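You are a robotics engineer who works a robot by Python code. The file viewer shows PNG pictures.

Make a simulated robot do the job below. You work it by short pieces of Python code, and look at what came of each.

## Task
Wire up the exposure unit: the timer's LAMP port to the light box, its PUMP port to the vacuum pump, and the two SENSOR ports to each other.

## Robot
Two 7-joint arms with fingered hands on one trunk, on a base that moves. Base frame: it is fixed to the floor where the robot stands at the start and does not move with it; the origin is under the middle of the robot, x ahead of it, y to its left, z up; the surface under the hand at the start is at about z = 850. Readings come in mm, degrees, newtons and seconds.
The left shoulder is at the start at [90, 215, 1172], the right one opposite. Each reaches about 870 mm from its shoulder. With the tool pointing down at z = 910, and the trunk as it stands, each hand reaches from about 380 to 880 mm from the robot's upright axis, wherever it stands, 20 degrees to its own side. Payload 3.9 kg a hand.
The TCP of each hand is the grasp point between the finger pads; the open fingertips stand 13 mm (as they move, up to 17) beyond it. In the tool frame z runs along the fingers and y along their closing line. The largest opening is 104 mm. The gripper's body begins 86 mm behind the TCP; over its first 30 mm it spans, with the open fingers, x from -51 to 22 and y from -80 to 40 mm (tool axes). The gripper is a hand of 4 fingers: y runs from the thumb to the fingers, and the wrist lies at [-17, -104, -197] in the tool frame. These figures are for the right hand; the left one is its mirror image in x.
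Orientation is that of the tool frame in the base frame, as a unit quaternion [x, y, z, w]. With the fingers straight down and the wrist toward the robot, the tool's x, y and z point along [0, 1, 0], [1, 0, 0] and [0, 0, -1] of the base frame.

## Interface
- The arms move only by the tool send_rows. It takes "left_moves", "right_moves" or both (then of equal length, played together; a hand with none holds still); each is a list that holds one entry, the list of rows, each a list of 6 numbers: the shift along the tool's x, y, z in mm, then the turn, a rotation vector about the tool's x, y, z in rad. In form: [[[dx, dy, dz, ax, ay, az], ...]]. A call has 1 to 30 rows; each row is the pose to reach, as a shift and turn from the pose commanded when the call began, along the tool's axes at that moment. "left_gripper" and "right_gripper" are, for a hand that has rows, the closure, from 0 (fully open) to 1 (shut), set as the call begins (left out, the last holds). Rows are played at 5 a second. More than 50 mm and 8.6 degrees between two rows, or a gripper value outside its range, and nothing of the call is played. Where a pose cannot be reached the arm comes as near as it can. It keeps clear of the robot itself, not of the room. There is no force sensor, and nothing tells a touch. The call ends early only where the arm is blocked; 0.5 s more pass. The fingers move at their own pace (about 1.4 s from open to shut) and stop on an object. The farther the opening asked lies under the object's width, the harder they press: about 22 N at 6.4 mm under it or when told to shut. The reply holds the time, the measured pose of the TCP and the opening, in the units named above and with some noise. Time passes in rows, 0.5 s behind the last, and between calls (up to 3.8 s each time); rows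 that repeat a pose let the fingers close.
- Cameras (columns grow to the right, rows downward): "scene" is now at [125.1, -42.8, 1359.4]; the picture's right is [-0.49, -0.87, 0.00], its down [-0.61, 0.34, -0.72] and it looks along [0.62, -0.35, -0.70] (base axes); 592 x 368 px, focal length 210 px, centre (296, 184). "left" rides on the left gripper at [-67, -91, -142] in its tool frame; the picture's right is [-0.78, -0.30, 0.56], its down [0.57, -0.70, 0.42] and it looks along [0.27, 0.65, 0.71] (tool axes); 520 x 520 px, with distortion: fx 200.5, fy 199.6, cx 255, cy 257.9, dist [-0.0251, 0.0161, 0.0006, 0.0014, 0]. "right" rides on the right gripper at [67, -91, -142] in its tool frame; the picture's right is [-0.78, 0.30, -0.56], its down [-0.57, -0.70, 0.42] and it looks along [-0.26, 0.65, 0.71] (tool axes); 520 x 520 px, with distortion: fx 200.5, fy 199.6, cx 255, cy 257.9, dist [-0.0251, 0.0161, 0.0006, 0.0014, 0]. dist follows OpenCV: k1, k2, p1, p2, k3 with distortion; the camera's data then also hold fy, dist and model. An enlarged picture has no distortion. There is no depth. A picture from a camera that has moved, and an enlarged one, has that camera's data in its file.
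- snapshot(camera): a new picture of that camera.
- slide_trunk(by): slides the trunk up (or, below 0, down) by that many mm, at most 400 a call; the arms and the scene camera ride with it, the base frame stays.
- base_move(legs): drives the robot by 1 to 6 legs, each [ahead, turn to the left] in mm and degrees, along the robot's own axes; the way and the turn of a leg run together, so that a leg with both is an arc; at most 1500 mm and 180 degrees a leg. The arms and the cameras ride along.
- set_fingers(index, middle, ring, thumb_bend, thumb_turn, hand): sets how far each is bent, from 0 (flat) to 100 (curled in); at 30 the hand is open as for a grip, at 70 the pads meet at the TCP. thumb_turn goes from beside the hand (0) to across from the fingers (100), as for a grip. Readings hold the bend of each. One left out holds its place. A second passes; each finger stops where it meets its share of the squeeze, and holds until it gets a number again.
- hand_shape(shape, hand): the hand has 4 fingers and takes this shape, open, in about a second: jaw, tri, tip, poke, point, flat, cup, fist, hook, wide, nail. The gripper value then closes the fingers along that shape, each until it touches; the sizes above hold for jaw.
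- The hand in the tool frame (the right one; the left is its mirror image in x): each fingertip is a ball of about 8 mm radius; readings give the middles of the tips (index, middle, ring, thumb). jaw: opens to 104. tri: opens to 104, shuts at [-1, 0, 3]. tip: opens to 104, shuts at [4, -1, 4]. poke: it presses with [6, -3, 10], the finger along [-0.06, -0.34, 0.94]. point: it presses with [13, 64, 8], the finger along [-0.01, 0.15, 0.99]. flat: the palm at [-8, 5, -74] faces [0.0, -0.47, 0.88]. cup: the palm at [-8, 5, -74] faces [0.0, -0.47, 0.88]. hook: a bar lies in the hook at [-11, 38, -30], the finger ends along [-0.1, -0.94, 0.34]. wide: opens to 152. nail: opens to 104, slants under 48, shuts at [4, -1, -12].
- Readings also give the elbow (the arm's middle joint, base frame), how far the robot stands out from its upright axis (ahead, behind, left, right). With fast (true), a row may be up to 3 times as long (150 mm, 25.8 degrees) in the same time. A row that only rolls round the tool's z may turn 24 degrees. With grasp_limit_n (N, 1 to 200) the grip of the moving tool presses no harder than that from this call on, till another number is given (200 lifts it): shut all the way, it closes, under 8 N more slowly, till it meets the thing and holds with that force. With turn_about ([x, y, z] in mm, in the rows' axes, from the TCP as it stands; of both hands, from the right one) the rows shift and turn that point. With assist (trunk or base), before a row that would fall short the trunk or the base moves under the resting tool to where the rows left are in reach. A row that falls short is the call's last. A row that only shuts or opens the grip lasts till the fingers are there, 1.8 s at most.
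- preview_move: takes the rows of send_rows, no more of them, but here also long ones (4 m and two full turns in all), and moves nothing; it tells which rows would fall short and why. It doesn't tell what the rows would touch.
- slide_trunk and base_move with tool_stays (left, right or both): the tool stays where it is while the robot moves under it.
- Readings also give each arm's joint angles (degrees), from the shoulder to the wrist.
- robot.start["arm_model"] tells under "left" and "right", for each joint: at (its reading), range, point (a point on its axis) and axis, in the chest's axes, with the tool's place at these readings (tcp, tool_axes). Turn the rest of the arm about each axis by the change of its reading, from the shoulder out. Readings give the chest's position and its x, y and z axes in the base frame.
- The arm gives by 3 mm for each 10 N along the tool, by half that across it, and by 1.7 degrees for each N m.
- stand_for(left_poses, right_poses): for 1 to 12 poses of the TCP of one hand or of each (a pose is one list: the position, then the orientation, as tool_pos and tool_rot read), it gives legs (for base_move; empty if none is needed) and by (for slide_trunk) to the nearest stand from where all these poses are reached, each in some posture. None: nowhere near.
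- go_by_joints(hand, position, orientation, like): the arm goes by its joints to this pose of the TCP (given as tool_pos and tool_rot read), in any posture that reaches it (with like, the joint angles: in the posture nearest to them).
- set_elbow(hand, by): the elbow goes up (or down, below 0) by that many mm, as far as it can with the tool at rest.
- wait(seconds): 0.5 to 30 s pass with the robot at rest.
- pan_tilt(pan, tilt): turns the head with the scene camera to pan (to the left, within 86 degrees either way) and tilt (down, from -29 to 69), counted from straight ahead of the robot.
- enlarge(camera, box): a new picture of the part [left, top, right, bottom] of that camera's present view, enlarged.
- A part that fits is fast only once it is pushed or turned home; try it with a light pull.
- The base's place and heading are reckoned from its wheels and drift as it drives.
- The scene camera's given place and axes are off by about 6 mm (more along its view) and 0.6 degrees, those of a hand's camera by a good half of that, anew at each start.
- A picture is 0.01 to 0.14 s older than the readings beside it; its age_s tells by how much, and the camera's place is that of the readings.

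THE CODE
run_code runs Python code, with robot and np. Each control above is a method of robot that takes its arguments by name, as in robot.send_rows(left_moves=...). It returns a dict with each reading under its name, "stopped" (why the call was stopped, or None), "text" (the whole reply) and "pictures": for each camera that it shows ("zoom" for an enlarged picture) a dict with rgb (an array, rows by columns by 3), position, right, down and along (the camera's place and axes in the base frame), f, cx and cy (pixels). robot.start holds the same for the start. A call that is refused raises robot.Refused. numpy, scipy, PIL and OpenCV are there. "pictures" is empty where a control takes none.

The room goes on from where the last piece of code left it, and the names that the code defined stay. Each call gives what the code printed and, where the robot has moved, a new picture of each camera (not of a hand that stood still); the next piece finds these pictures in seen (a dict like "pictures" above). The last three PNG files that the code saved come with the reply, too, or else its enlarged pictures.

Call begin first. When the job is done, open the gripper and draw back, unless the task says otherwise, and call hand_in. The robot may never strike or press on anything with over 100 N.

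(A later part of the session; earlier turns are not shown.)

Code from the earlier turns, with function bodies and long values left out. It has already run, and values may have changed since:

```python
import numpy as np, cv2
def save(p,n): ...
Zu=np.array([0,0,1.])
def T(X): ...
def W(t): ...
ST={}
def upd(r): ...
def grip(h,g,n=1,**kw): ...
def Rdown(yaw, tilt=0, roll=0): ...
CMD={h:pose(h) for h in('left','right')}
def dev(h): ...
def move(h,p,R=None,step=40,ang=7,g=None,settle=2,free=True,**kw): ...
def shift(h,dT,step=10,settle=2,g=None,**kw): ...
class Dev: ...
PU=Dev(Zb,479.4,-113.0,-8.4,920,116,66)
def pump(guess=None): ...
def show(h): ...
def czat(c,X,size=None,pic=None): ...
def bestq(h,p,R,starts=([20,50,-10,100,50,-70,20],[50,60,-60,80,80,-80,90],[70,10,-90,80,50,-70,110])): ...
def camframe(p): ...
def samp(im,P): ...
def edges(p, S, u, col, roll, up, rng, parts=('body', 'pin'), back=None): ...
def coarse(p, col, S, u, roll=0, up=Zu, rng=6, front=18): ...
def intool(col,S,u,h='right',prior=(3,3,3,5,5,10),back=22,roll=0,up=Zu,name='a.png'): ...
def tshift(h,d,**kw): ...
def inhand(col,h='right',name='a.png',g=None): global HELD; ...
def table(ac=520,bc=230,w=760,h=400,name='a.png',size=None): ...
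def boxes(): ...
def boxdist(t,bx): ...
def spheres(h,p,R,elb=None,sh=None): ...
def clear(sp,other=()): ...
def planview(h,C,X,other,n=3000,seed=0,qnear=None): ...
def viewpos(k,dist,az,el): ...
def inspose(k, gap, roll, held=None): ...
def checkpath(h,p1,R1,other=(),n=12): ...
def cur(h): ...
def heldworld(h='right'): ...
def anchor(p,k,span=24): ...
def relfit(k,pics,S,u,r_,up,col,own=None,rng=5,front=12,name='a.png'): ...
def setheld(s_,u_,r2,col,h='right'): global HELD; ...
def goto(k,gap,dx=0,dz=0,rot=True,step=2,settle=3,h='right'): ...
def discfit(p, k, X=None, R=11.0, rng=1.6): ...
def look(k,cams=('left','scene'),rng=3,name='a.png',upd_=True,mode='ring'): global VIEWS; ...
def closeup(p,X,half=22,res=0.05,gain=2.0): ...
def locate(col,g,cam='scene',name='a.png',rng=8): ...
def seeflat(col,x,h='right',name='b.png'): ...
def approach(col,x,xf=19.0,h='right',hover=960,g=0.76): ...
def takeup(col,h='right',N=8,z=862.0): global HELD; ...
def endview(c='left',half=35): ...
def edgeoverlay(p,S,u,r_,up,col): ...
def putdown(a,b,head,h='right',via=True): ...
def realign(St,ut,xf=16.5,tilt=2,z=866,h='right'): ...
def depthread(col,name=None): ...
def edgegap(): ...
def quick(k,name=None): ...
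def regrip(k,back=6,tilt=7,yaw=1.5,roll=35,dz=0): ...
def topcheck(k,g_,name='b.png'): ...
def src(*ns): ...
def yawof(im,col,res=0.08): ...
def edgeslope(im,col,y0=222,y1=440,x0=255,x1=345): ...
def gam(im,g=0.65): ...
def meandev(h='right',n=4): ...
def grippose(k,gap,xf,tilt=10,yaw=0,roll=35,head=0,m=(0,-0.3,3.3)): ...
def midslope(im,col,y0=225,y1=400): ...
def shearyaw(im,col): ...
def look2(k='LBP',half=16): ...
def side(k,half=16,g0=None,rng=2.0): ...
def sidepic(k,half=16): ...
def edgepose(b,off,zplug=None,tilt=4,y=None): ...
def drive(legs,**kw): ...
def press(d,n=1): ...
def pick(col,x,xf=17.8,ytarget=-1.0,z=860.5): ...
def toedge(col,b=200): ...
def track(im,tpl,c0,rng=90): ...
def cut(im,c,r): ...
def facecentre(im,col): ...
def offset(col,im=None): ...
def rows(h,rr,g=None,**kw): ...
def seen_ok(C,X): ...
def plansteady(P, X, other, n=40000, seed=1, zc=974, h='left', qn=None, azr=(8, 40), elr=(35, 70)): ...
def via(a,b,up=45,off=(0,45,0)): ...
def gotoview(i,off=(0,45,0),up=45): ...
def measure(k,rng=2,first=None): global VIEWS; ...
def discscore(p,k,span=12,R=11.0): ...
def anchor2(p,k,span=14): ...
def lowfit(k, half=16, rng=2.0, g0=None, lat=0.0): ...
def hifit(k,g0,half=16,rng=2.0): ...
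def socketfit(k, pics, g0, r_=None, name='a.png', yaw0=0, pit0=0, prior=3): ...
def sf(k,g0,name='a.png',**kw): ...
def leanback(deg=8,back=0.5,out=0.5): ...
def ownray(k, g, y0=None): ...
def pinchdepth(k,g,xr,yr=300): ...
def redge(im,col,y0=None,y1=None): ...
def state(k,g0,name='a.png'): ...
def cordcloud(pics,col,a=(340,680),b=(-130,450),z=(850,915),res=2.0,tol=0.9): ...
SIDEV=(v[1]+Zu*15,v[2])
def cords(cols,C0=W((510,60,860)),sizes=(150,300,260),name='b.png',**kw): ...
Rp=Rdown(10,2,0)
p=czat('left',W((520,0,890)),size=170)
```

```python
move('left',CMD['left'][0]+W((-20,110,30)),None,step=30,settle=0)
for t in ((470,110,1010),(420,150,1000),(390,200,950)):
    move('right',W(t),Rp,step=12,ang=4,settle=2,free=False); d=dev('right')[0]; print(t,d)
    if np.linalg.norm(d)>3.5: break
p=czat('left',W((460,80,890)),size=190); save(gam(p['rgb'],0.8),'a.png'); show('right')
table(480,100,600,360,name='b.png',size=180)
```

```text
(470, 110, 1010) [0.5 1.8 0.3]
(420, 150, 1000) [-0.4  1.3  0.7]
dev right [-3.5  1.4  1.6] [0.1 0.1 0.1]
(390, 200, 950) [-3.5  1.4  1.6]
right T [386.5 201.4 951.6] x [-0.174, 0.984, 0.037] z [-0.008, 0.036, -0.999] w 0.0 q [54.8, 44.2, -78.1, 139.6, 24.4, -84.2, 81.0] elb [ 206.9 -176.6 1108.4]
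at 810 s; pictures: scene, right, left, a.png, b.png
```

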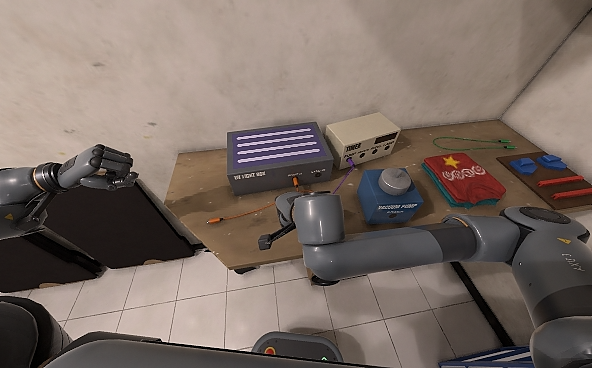

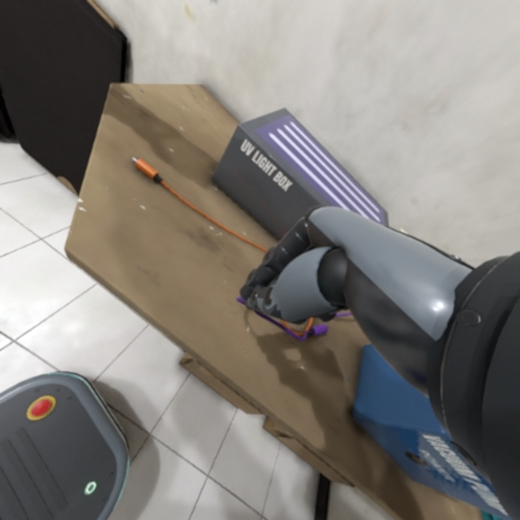

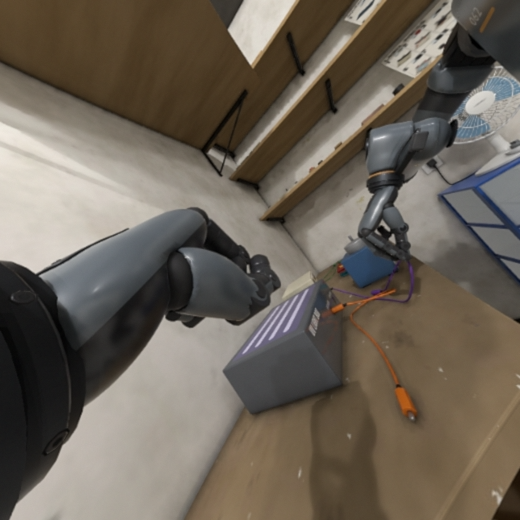

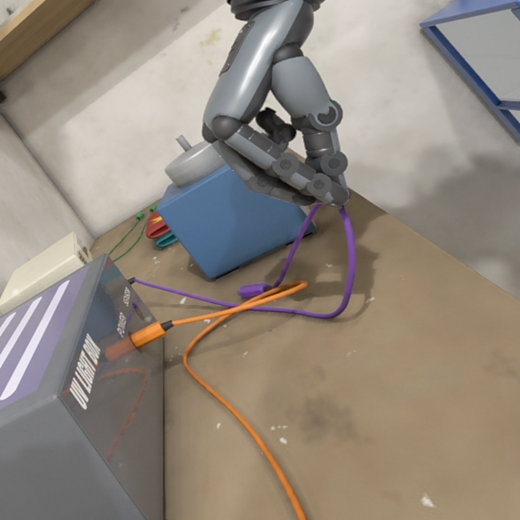

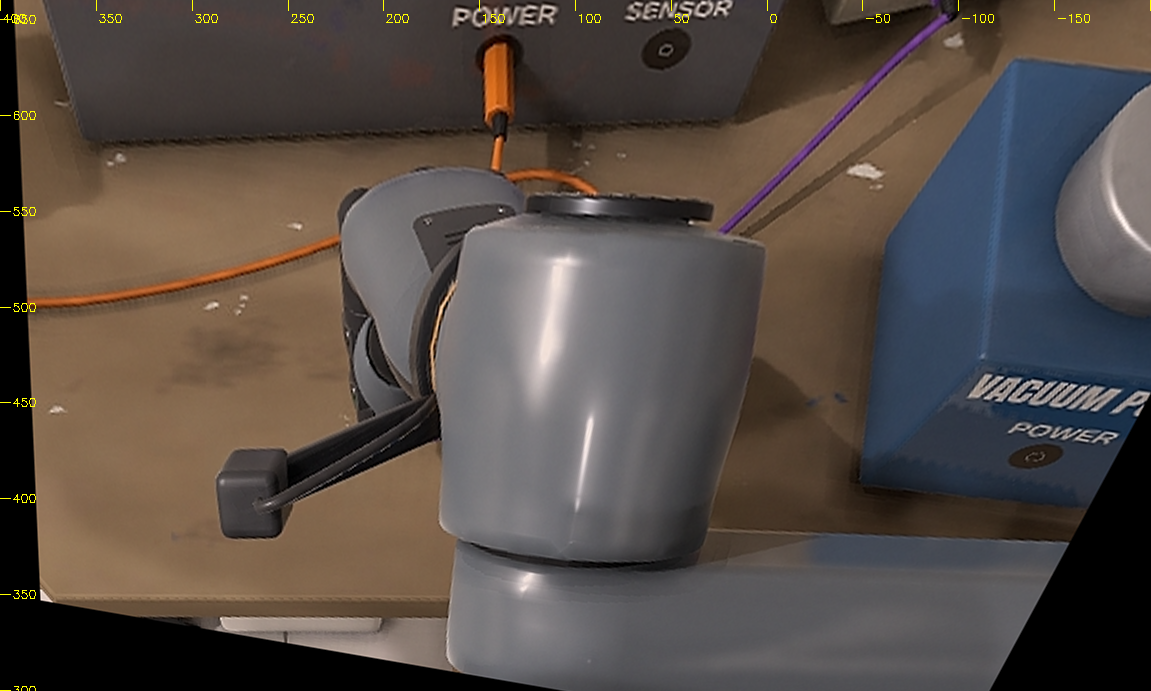

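```python
move('right',W((378,215,900)),Rp,step=12,settle=0,free=False); move('right',W((378,212,868)),Rp,step=8,settle=2,free=False)
grip('right',0.78,n=5); shift('right',(0,0,40),step=15,settle=0)
move('right',W((520,30,1080)),Rdown(-45,0,0),step=25,ang=5,settle=2)
move('left',SIDEV[0]+W((0,60,10)),SIDEV[1],step=35,settle=2)
CC=cords(['orange','purple'],C0=W((480,100,860)),sizes=(150,340,240))
```

```text
at 821 s; pictures: scene, right, left, a.png, b.png
```

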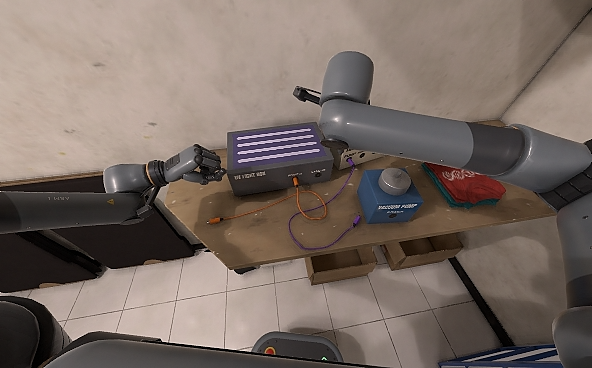

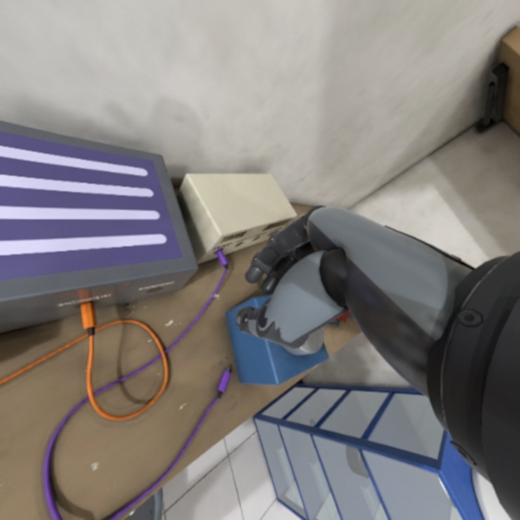

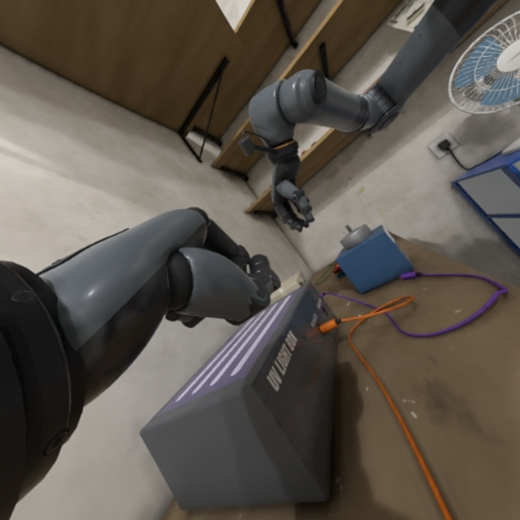

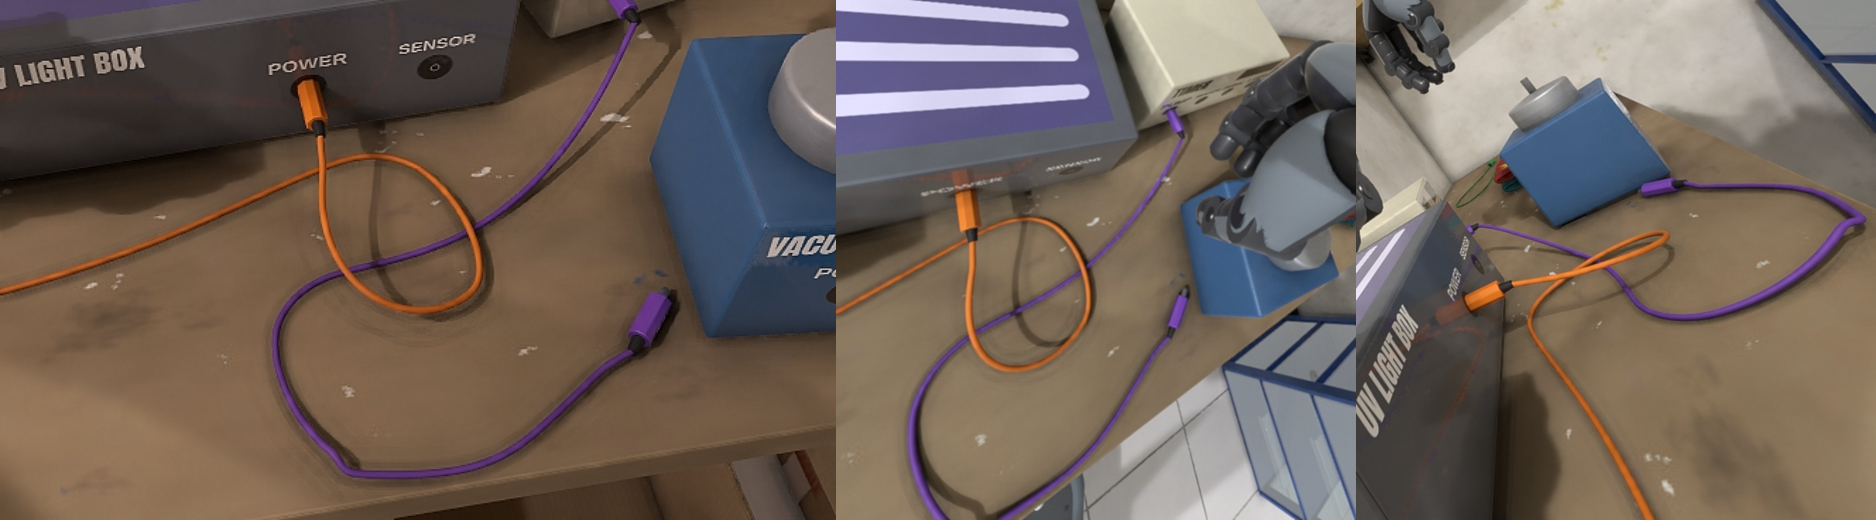

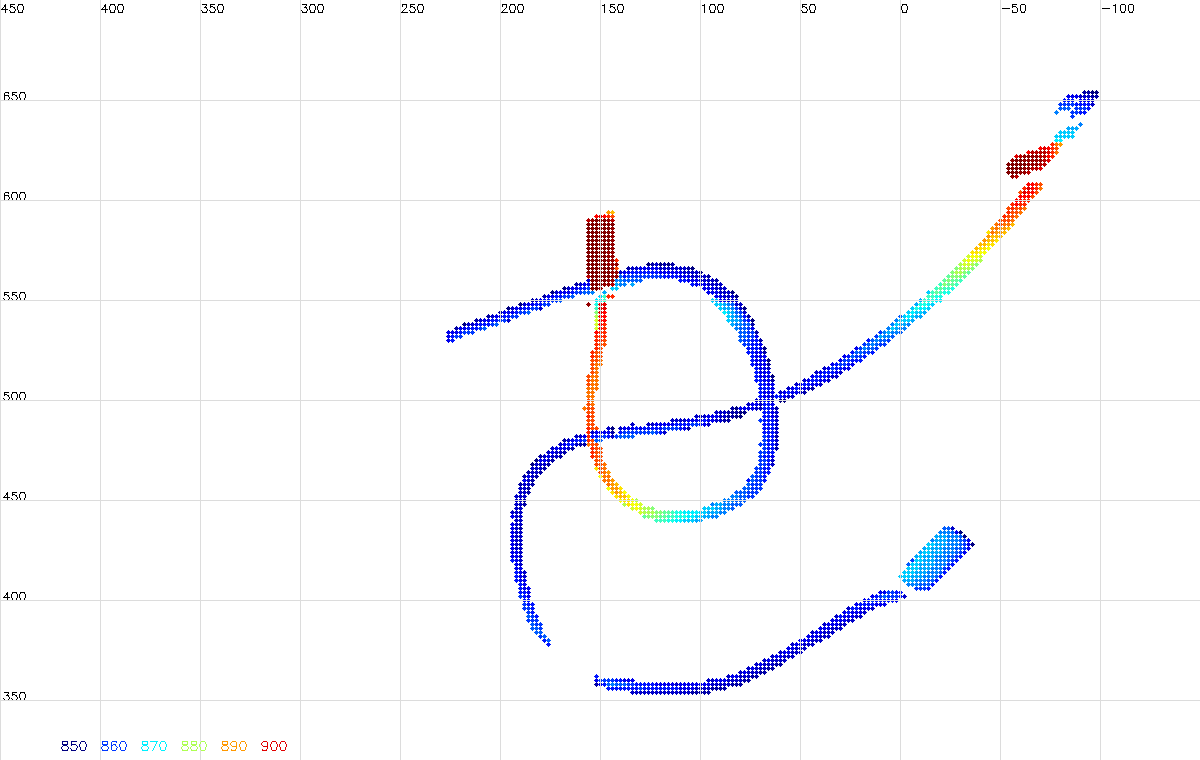

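```python
P=CC['orange']; sel=P[(abs(P[:,0]-492)<8)&(abs(P[:,1]-154)<8)&(P[:,2]>870)]; c=sel.mean(0); print(c)
Rc_=Rdown(10-90,0,10); pc_=W(c)-Rc_@np.array([0,-1,-18.0]); print(T(pc_),bestq('right',pc_,Rc_),checkpath('right',pc_+Zu*60,Rc_,cur('left')))
R2=Rdown(20-90,0,50)
for t in ((480,60,1030),(440,0,1110),(450,200,1130),(450,60,900)): print(t,bestq('right',W(t),R2))
move('right',pc_+Zu*90,Rc_,step=25,ang=5,settle=0,g=0.68)
move('right',pc_+Zu*30,Rc_,step=15,settle=1); move('right',pc_,Rc_,step=8,settle=2,free=False)
grip('right',0.96,n=6,grasp_limit_n=5); print(dev('right')[0],ST['right_fingertips'])
p=czat('left',W(c),size=110); save(gam(p['rgb'],0.8),'a.png'); p=czat('right',W(c),size=150); save(gam(p['rgb'],0.8),'b.png')
```

```text
[491.6 155.  889.5]
[491.2 157.1 871.6] (np.float64(0.008071400682051224), 10.932234292684797, array([  90.7,   24.6, -100.8,  100.2,   78.3,  -87.5,  161.1])) [55. 63.  0.  0.]
(480, 60, 1030) (np.float64(0.02656717936914208), 34.05487814911777, array([ 81.5,  63.5, -72.9, 109.3, 107.6, -80.9, 116.7]))
(440, 0, 1110) (np.float64(0.03800202645501942), 27.165043081726395, array([ 87.5,  78. , -70.2, 114. , 118.4, -87.8, 110.9]))
(450, 200, 1130) (np.float64(0.03076823384989758), 31.30409014215641, array([ 97.2,  52.1, -69.8, 111.6, 117. , -83.7, 136.1]))
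(450, 60, 900) (np.float64(0.020241922083381266), 31.306848316696858, array([ 58.5,  59.2, -67.8, 112.7,  87.7, -76.7, 117.9]))
[-0.9  0.1 -1.6] [[7.7, 9.2, 3.5], [-11.9, 10.2, 3.8], [-30.8, -7.1, -53.8], [0.6, -10.8, 2.7]]
at 829 s; pictures: scene, right, a.png, b.png
```

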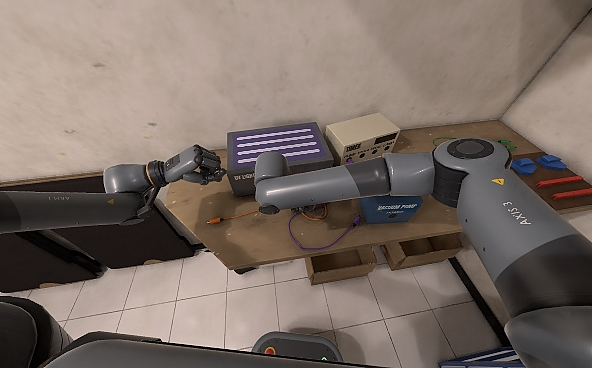

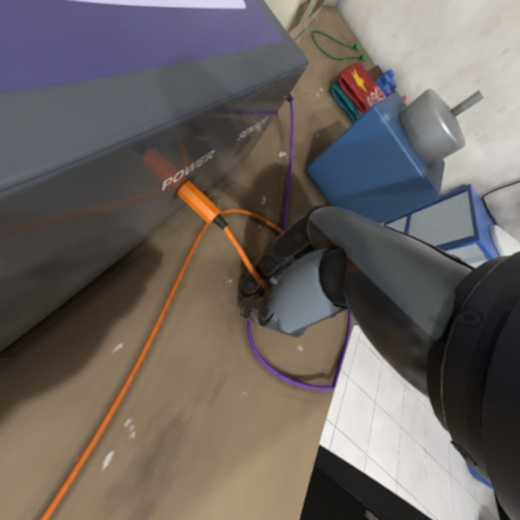

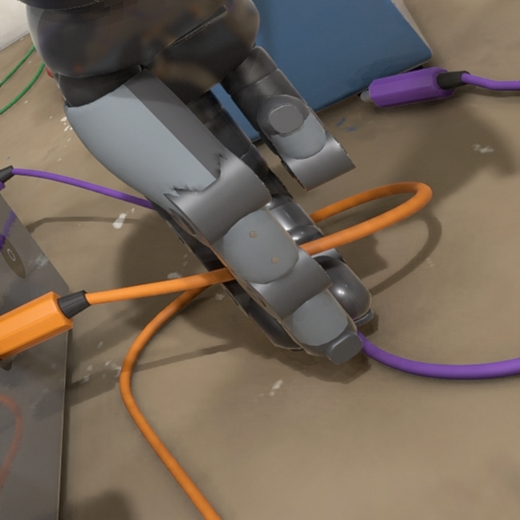

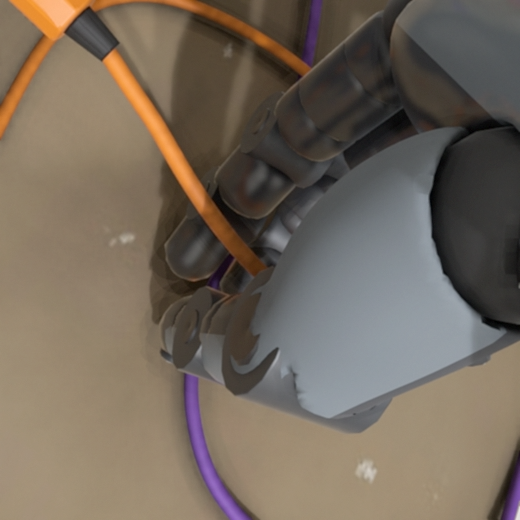

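```python
shift('right',(0,0,8),settle=0); grip('right',1.0,n=4,grasp_limit_n=5); print(ST['right_fingertips'])
R2=Rdown(15-90,0,65)
move('right',W((490,150,920)),Rdown(12-90,0,45),step=10,ang=5,settle=0,free=False)
for t in ((480,120,970),(470,90,1020)):
    move('right',W(t),R2,step=10,ang=4,settle=2,free=False); d=dev('right')[0]; print(t,d)
    if np.linalg.norm(d)>3.5: break
p=czat('left',W((500,130,930)),size=260); save(gam(p['rgb'],0.8),'a.png'); show('right')
table(500,200,600,360,name='b.png',size=180)
```

```text
[[7.3, 4.7, 3.5], [-11.0, 3.2, 3.4], [-29.4, -7.5, -60.5], [-0.1, -6.5, 3.3]]
(480, 120, 970) [-0.6 -2.   2.5]
(470, 90, 1020) [-1.4  0.3 -0.4]
right T [ 468.6   90.3 1019.6] x [0.967, 0.255, 0.001] z [-0.23, 0.874, -0.427] w 0.0 q [65.9, 61.7, -58.7, 109.5, 110.9, -79.4, 119.0] elb [ 183.5 -228.8 1206.1]
at 838 s; pictures: scene, right, a.png, b.png
```

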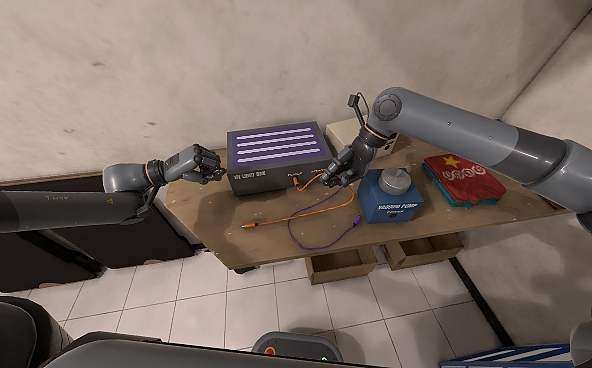

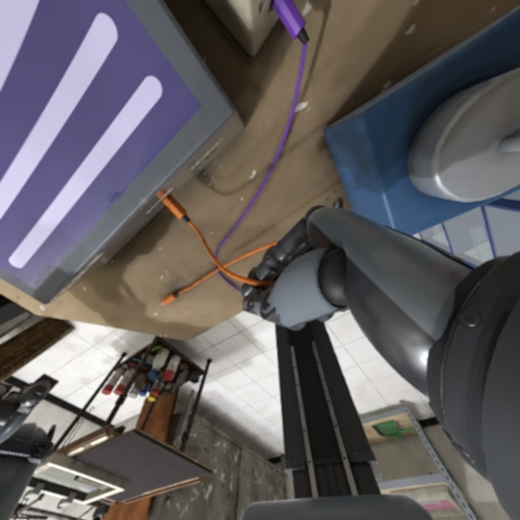

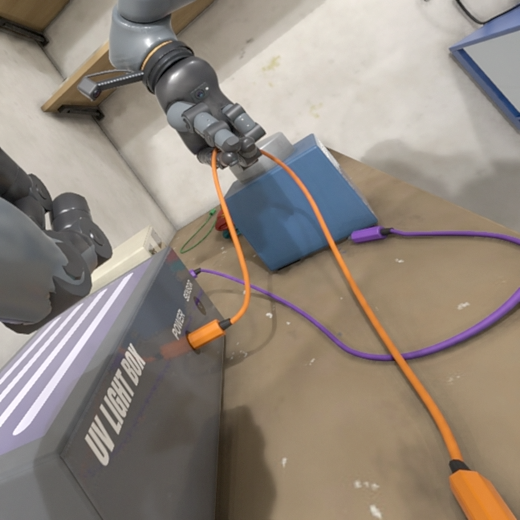

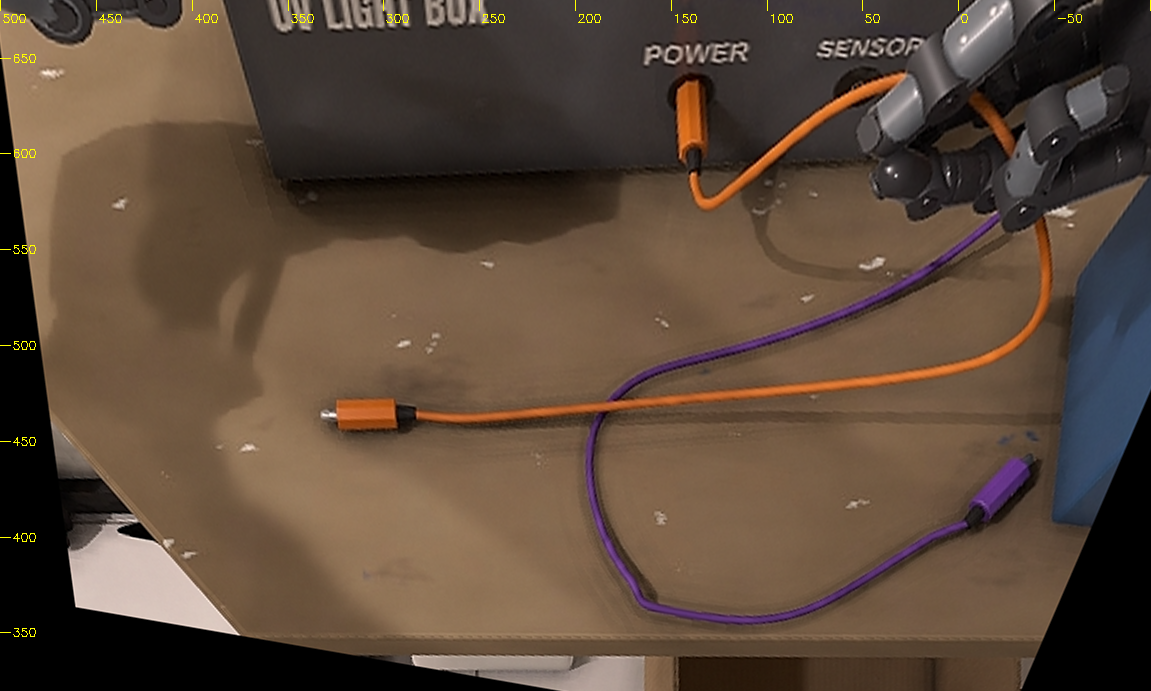

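```python
move('right',W((480,70,960)),Rdown(15-90,0,30),step=12,ang=5,settle=0,free=False)
move('right',W((485,55,885)),Rdown(15-90,0,8),step=12,ang=5,settle=2,free=False)
grip('right',0.65,n=6); shift('right',(0,0,70),step=15,settle=0)
move('right',W((520,30,1080)),Rdown(-45,0,0),step=25,ang=5,settle=2)
CC=cords(['orange','purple'],C0=W((480,130,860)),sizes=(170,380,280))
```

```text
at 850 s; pictures: scene, right, a.png, b.png
```

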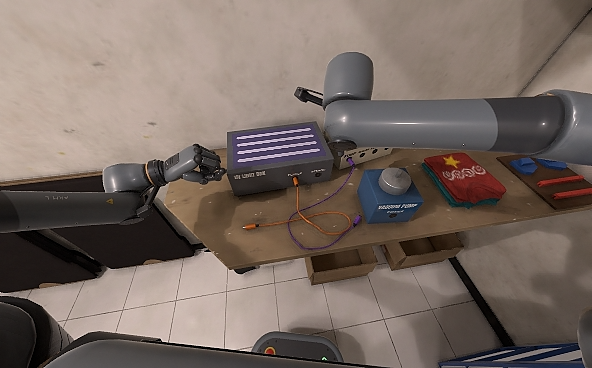

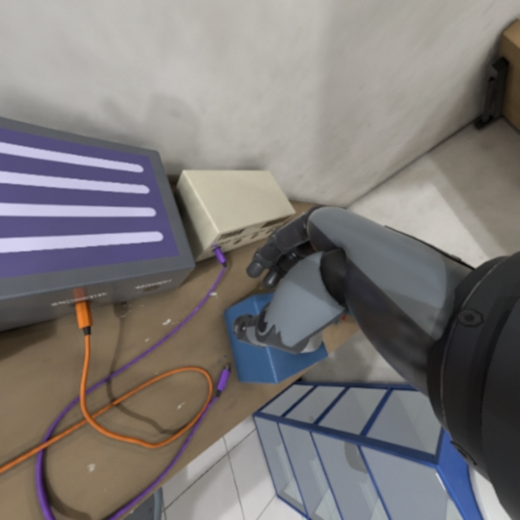

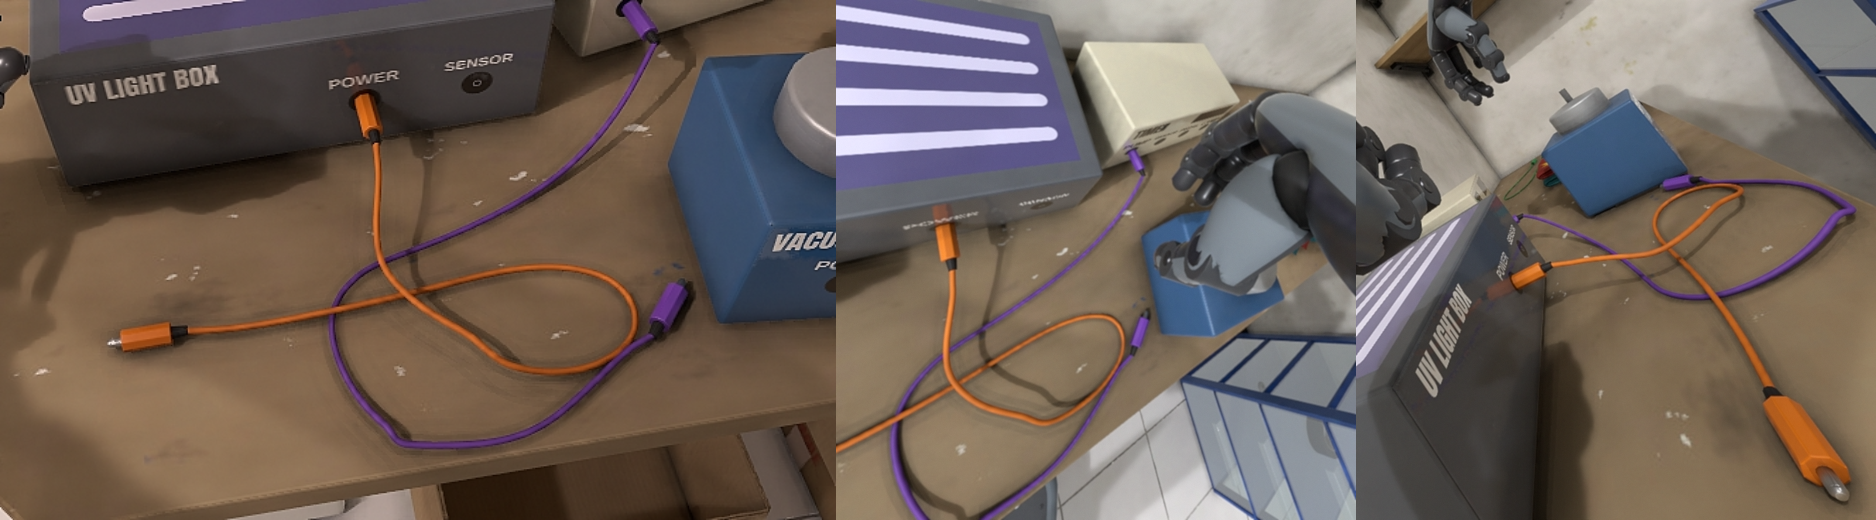

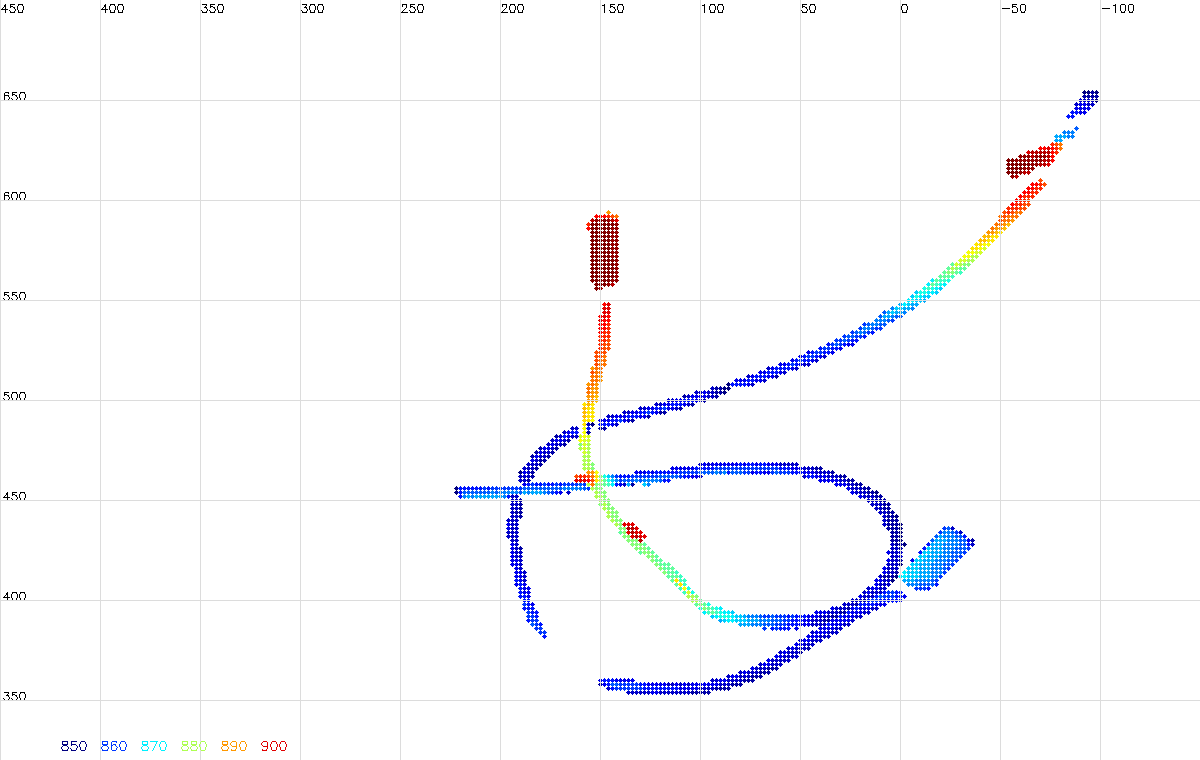

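```python
P=CC['orange']; sel=P[(abs(P[:,0]-505)<8)&(abs(P[:,1]-153)<8)&(P[:,2]>870)]; c=sel.mean(0); print(c)
Rc_=Rdown(10-90,0,10); pc_=W(c)-Rc_@np.array([0,-1,-16.0]); print(T(pc_))
move('right',pc_+Zu*90,Rc_,step=25,ang=5,settle=0,g=0.68)
move('right',pc_+Zu*30,Rc_,step=15,settle=1); move('right',pc_,Rc_,step=8,settle=2,free=False)
grip('right',0.97,n=6,grasp_limit_n=5); shift('right',(0,0,6),settle=0); grip('right',1.0,n=3)
R2=Rdown(15-90,0,65)
move('right',W((495,150,920)),Rdown(12-90,0,45),step=10,ang=5,settle=0,free=False)
for t in ((480,120,970),(470,100,1020),(465,100,1070),(460,110,1120),(455,120,1170)):
    move('right',W(t),R2,step=10,ang=4,settle=2,free=False); d=dev('right')[0]; print(t,d)
    if np.linalg.norm(d)>3.8: break
p=czat('left',W((480,130,980)),size=330); save(gam(p['rgb'],0.8),'a.png'); show('right')
p=czat('scene',W((470,130,950)),size=190); save(gam(p['rgb'],0.8),'b.png')
```

```text
[505.1 153.7 887.4]
[504.8 155.5 871.4]
(480, 120, 970) [0.3 1.2 0.8]
(470, 100, 1020) [-0.8  0.2 -0.8]
(465, 100, 1070) [-0.3  0.2 -1.7]
(460, 110, 1120) [ 1.3  1.8 -1.5]
(455, 120, 1170) [0.8 0.8 0.1]
right T [ 455.8  120.8 1170.1] x [0.966, 0.257, -0.003] z [-0.234, 0.875, -0.425] w 0.0 q [79.7, 62.2, -50.5, 108.9, 123.8, -90.0, 129.7] elb [ 199.6 -215.5 1265.9]
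at 872 s; pictures: scene, right, a.png, b.png
```

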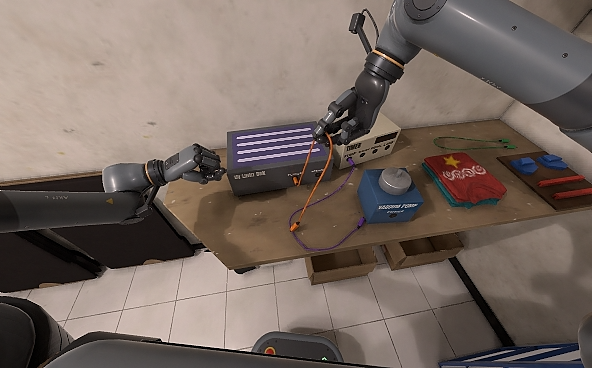

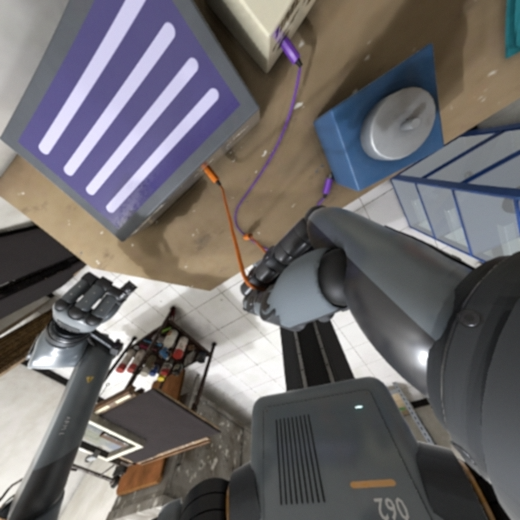

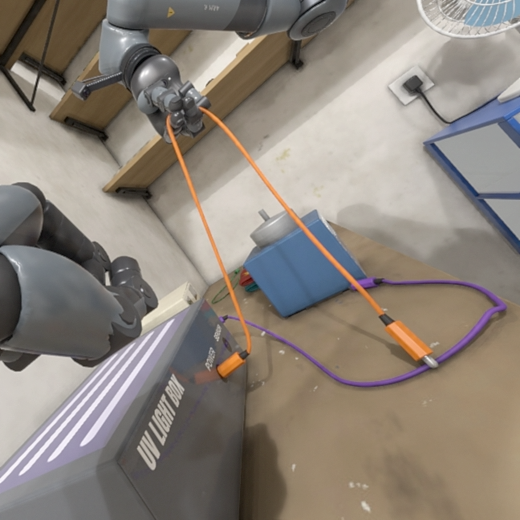

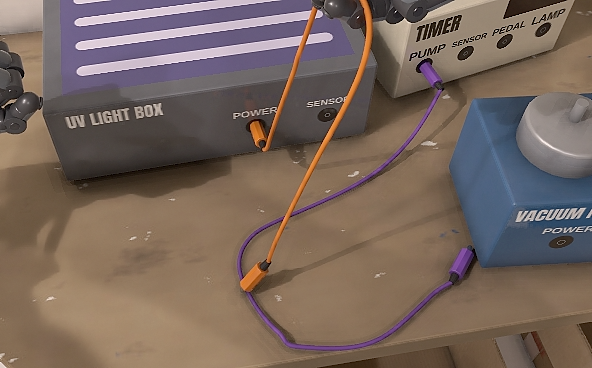

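```python
move('left',W((470,640,1080)),None,step=30,settle=0)
move('right',W((470,140,1205)),R2,step=10,settle=2,free=False); print(dev('right')[0]); upd(robot.wait(seconds=2))
move('right',W((500,250,1200)),R2,step=10,settle=2,free=False); print(dev('right')[0]); upd(robot.wait(seconds=2))
CC=cords(['orange'],C0=W((480,250,980)),sizes=(230,380,300),a=(380,600),b=(100,400),z=(850,1000))
P=CC['orange']; Q_=P[P[:,0]<520]; print(Q_[np.argsort(Q_[:,2])[:5]])
```

```text
dev right [ 2.4  0.5 -3.8] [-0.3  0.3  0. ]
[ 2.4  0.5 -3.8]
dev right [ 2.6 -2.5 -5.3] [-0.4  0.3 -0.2]
[ 2.6 -2.5 -5.3]
[[486. 208. 984.]
 [488. 208. 984.]
 [488. 210. 984.]
 [490. 206. 984.]
 [490. 208. 984.]]
at 886 s; pictures: scene, right, left, a.png, b.png
```

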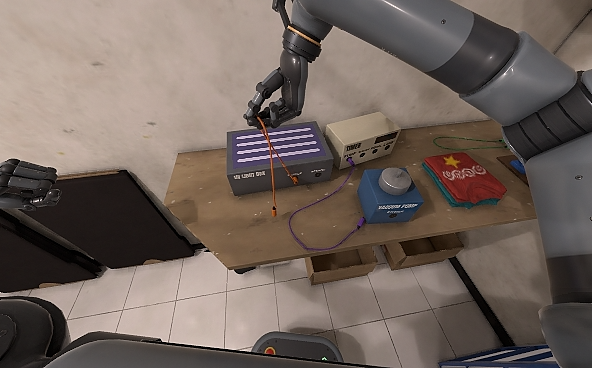

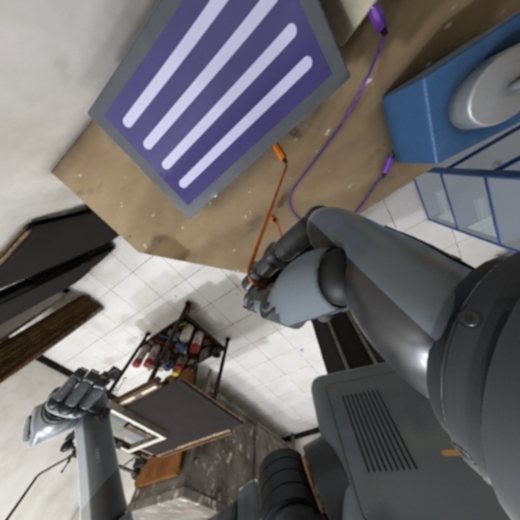

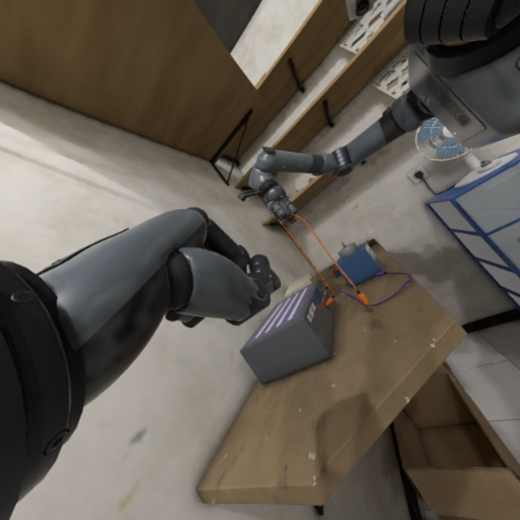

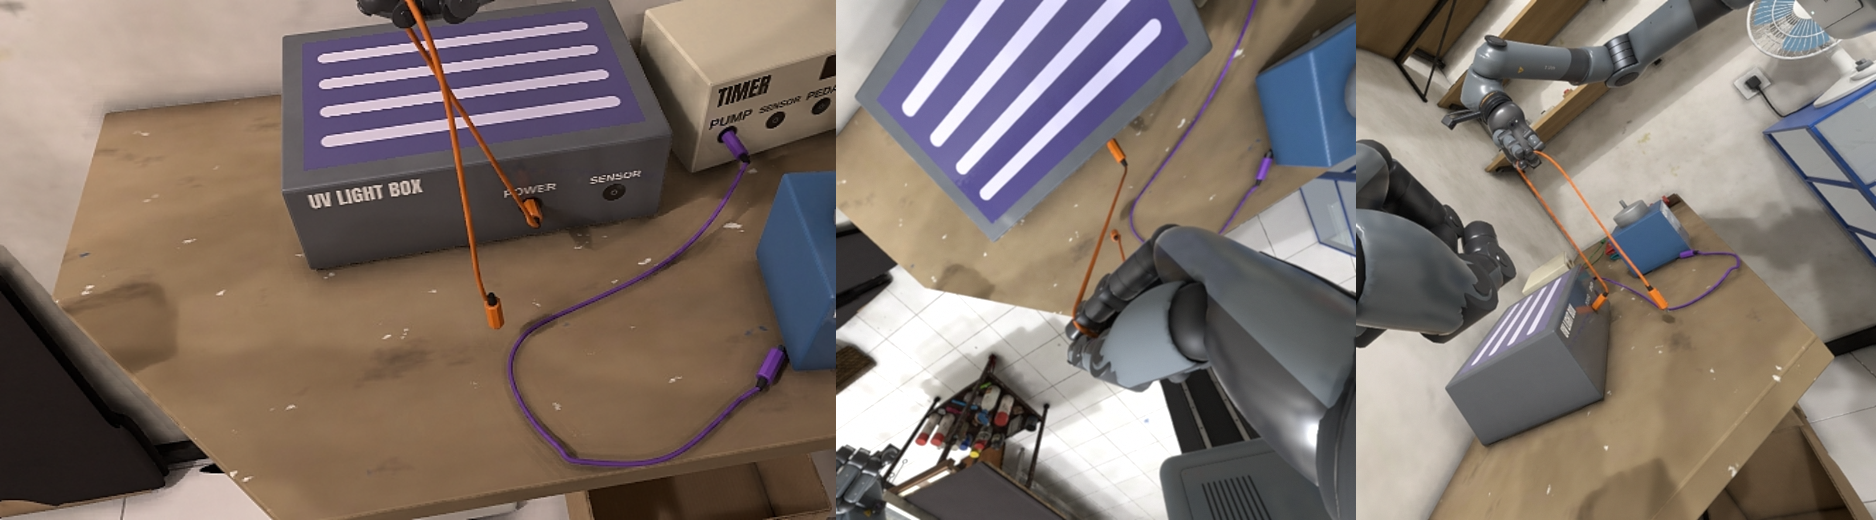

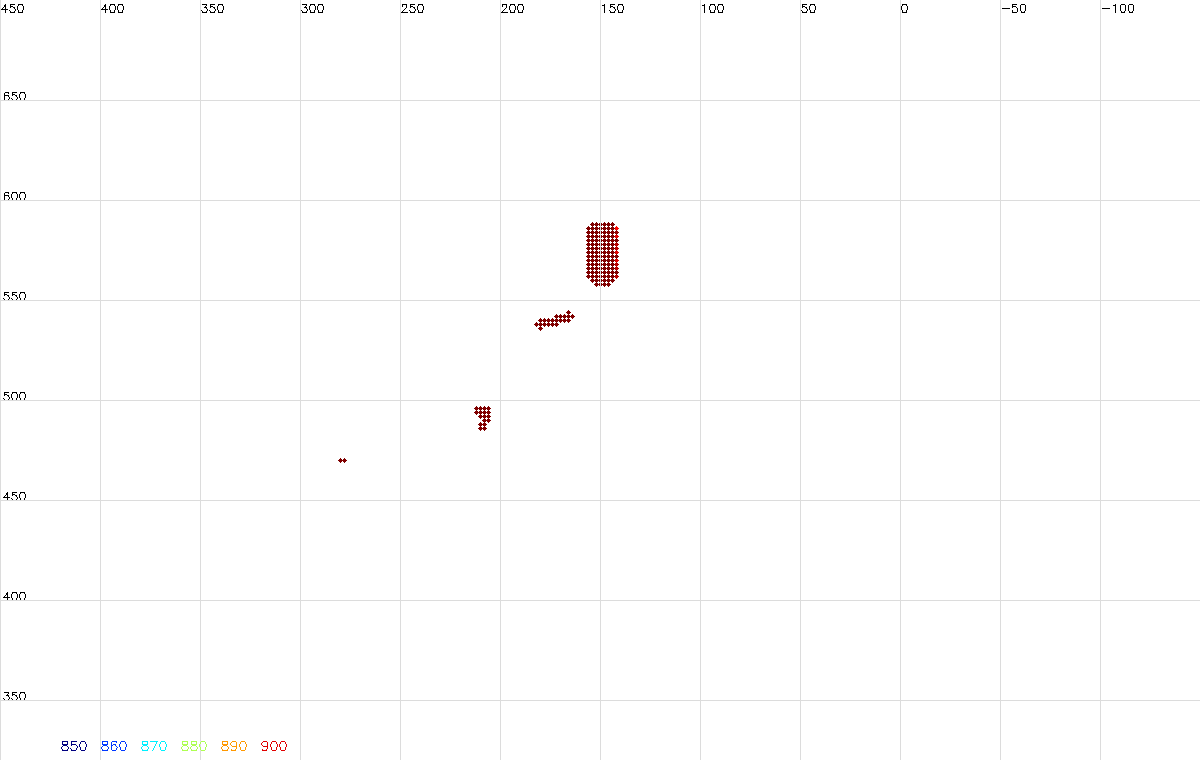

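```python
move('right',W((502,245,1183)),R2,step=8,settle=2,free=False); print(dev('right')[0])
move('right',W((505,215,1165)),R2,step=8,settle=0,free=False)
move('right',W((505,130,1110)),R2,step=10,settle=2,free=False); print(dev('right')[0])
p=czat('scene',W((470,170,900)),size=170); save(gam(p['rgb'],0.8),'a.png')
move('right',W((500,80,1020)),Rdown(15-90,0,50),step=10,settle=2,free=False); print(dev('right')[0])
p=czat('scene',W((470,170,900)),size=170); save(gam(p['rgb'],0.8),'b.png')
```

```text
[0.8 0.5 0.4]
[-1.1 -1.5  2.4]
[-0.3 -0.2  0.1]
at 900 s; pictures: scene, right, a.png, b.png
```

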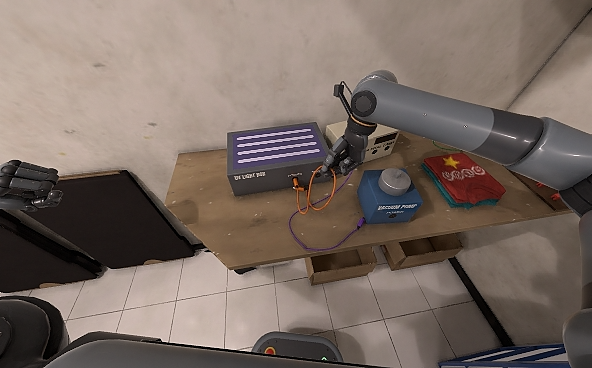

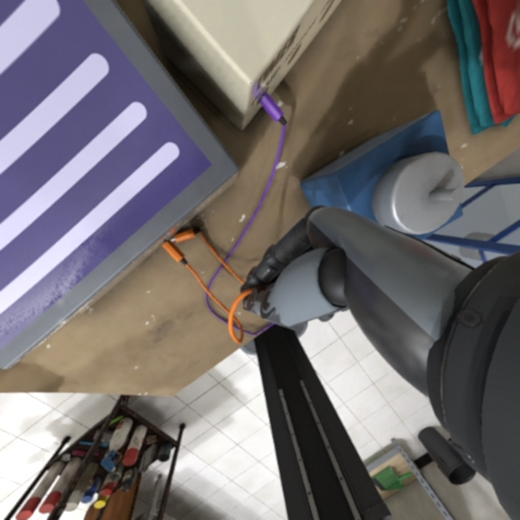

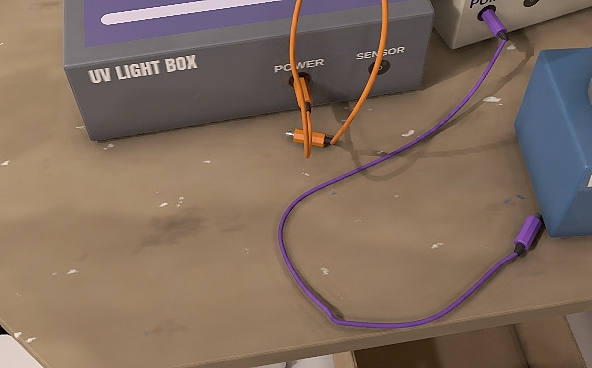

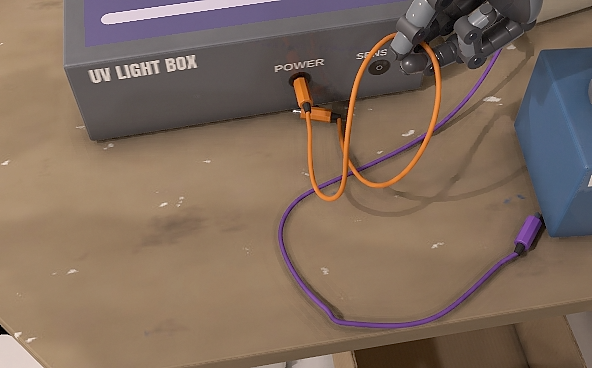

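```python
R3=Rdown(15-90,0,55)
for t in ((450,40,1070),(420,10,1095),(400,0,1105)):
    move('right',W(t),R3,step=10,ang=4,settle=2,free=False); d=dev('right')[0]; print(t,d)
    if np.linalg.norm(d)>3.3: break
p=czat('scene',W((480,90,900)),size=170); save(gam(p['rgb'],0.8),'a.png'); show('right')
```

```text
(450, 40, 1070) [ 0.6 -0.4  1.7]
(420, 10, 1095) [-2.3  0.4  0.7]
(400, 0, 1105) [ 1.5  0.7 -0.9]
right T [ 401.5    0.7 1104.1] x [0.967, 0.254, -0.002] z [-0.208, 0.789, -0.578] w 0.0 q [70.3, 84.1, -52.7, 122.6, 119.8, -88.0, 117.3] elb [  96.4 -259.8 1277.1]
at 907 s; pictures: scene, right, a.png
```

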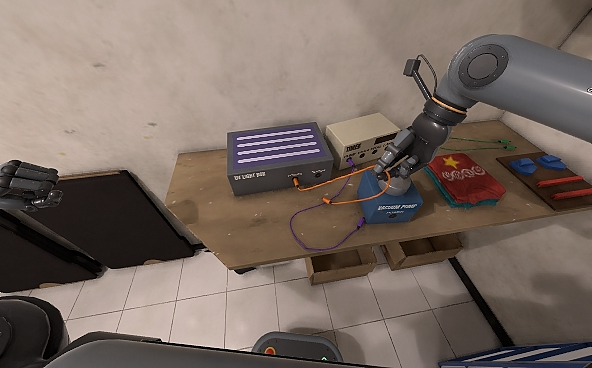

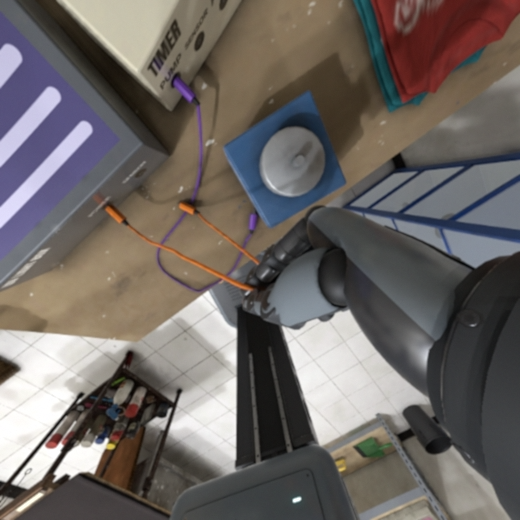

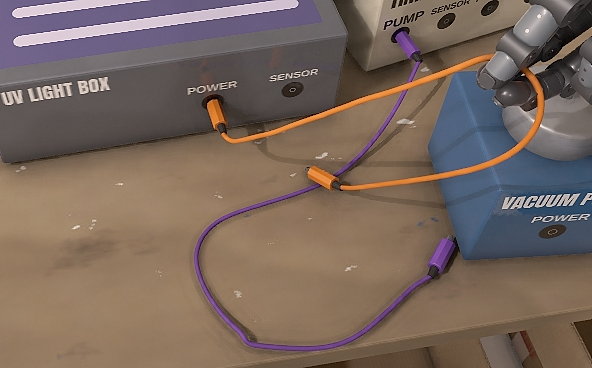

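```python
R4=Rdown(15-90,0,30)
print(checkpath('right',W((340,70,1040)),R3,cur('left')),bestq('right',W((290,90,930)),R4))
ok=move('right',W((345,70,1040)),R3,step=10,settle=0,free=False)
ok=ok and move('right',W((295,90,945)),R4,step=10,ang=4,settle=2,free=False); print(ok,dev('right')[0]); show('right')
p=czat('right',W((450,70,870)),size=330); save(gam(p['rgb'],0.8),'a.png')
p=czat('scene',W((430,90,900)),size=190); save(gam(p['rgb'],0.8),'b.png')
```

```text
[ 82. 554.   3.   0.] (np.float64(29.974394510545515), 3.126388037344441e-13, array([  29.4,   47.8,  -51.8,  144. ,   54.2, -115. ,  143.8]))
True [ 0.4 -1.4 -0.3]
right T [295.4  88.6 944.7] x [0.966, 0.26, -0.001] z [-0.13, 0.48, -0.867] w 0.0 q [161.1, 13.1, -139.4, 144.2, 162.1, -9.5, 117.4] elb [ 163.5  113.7 1495.2]
at 914 s; pictures: scene, right, a.png, b.png
```

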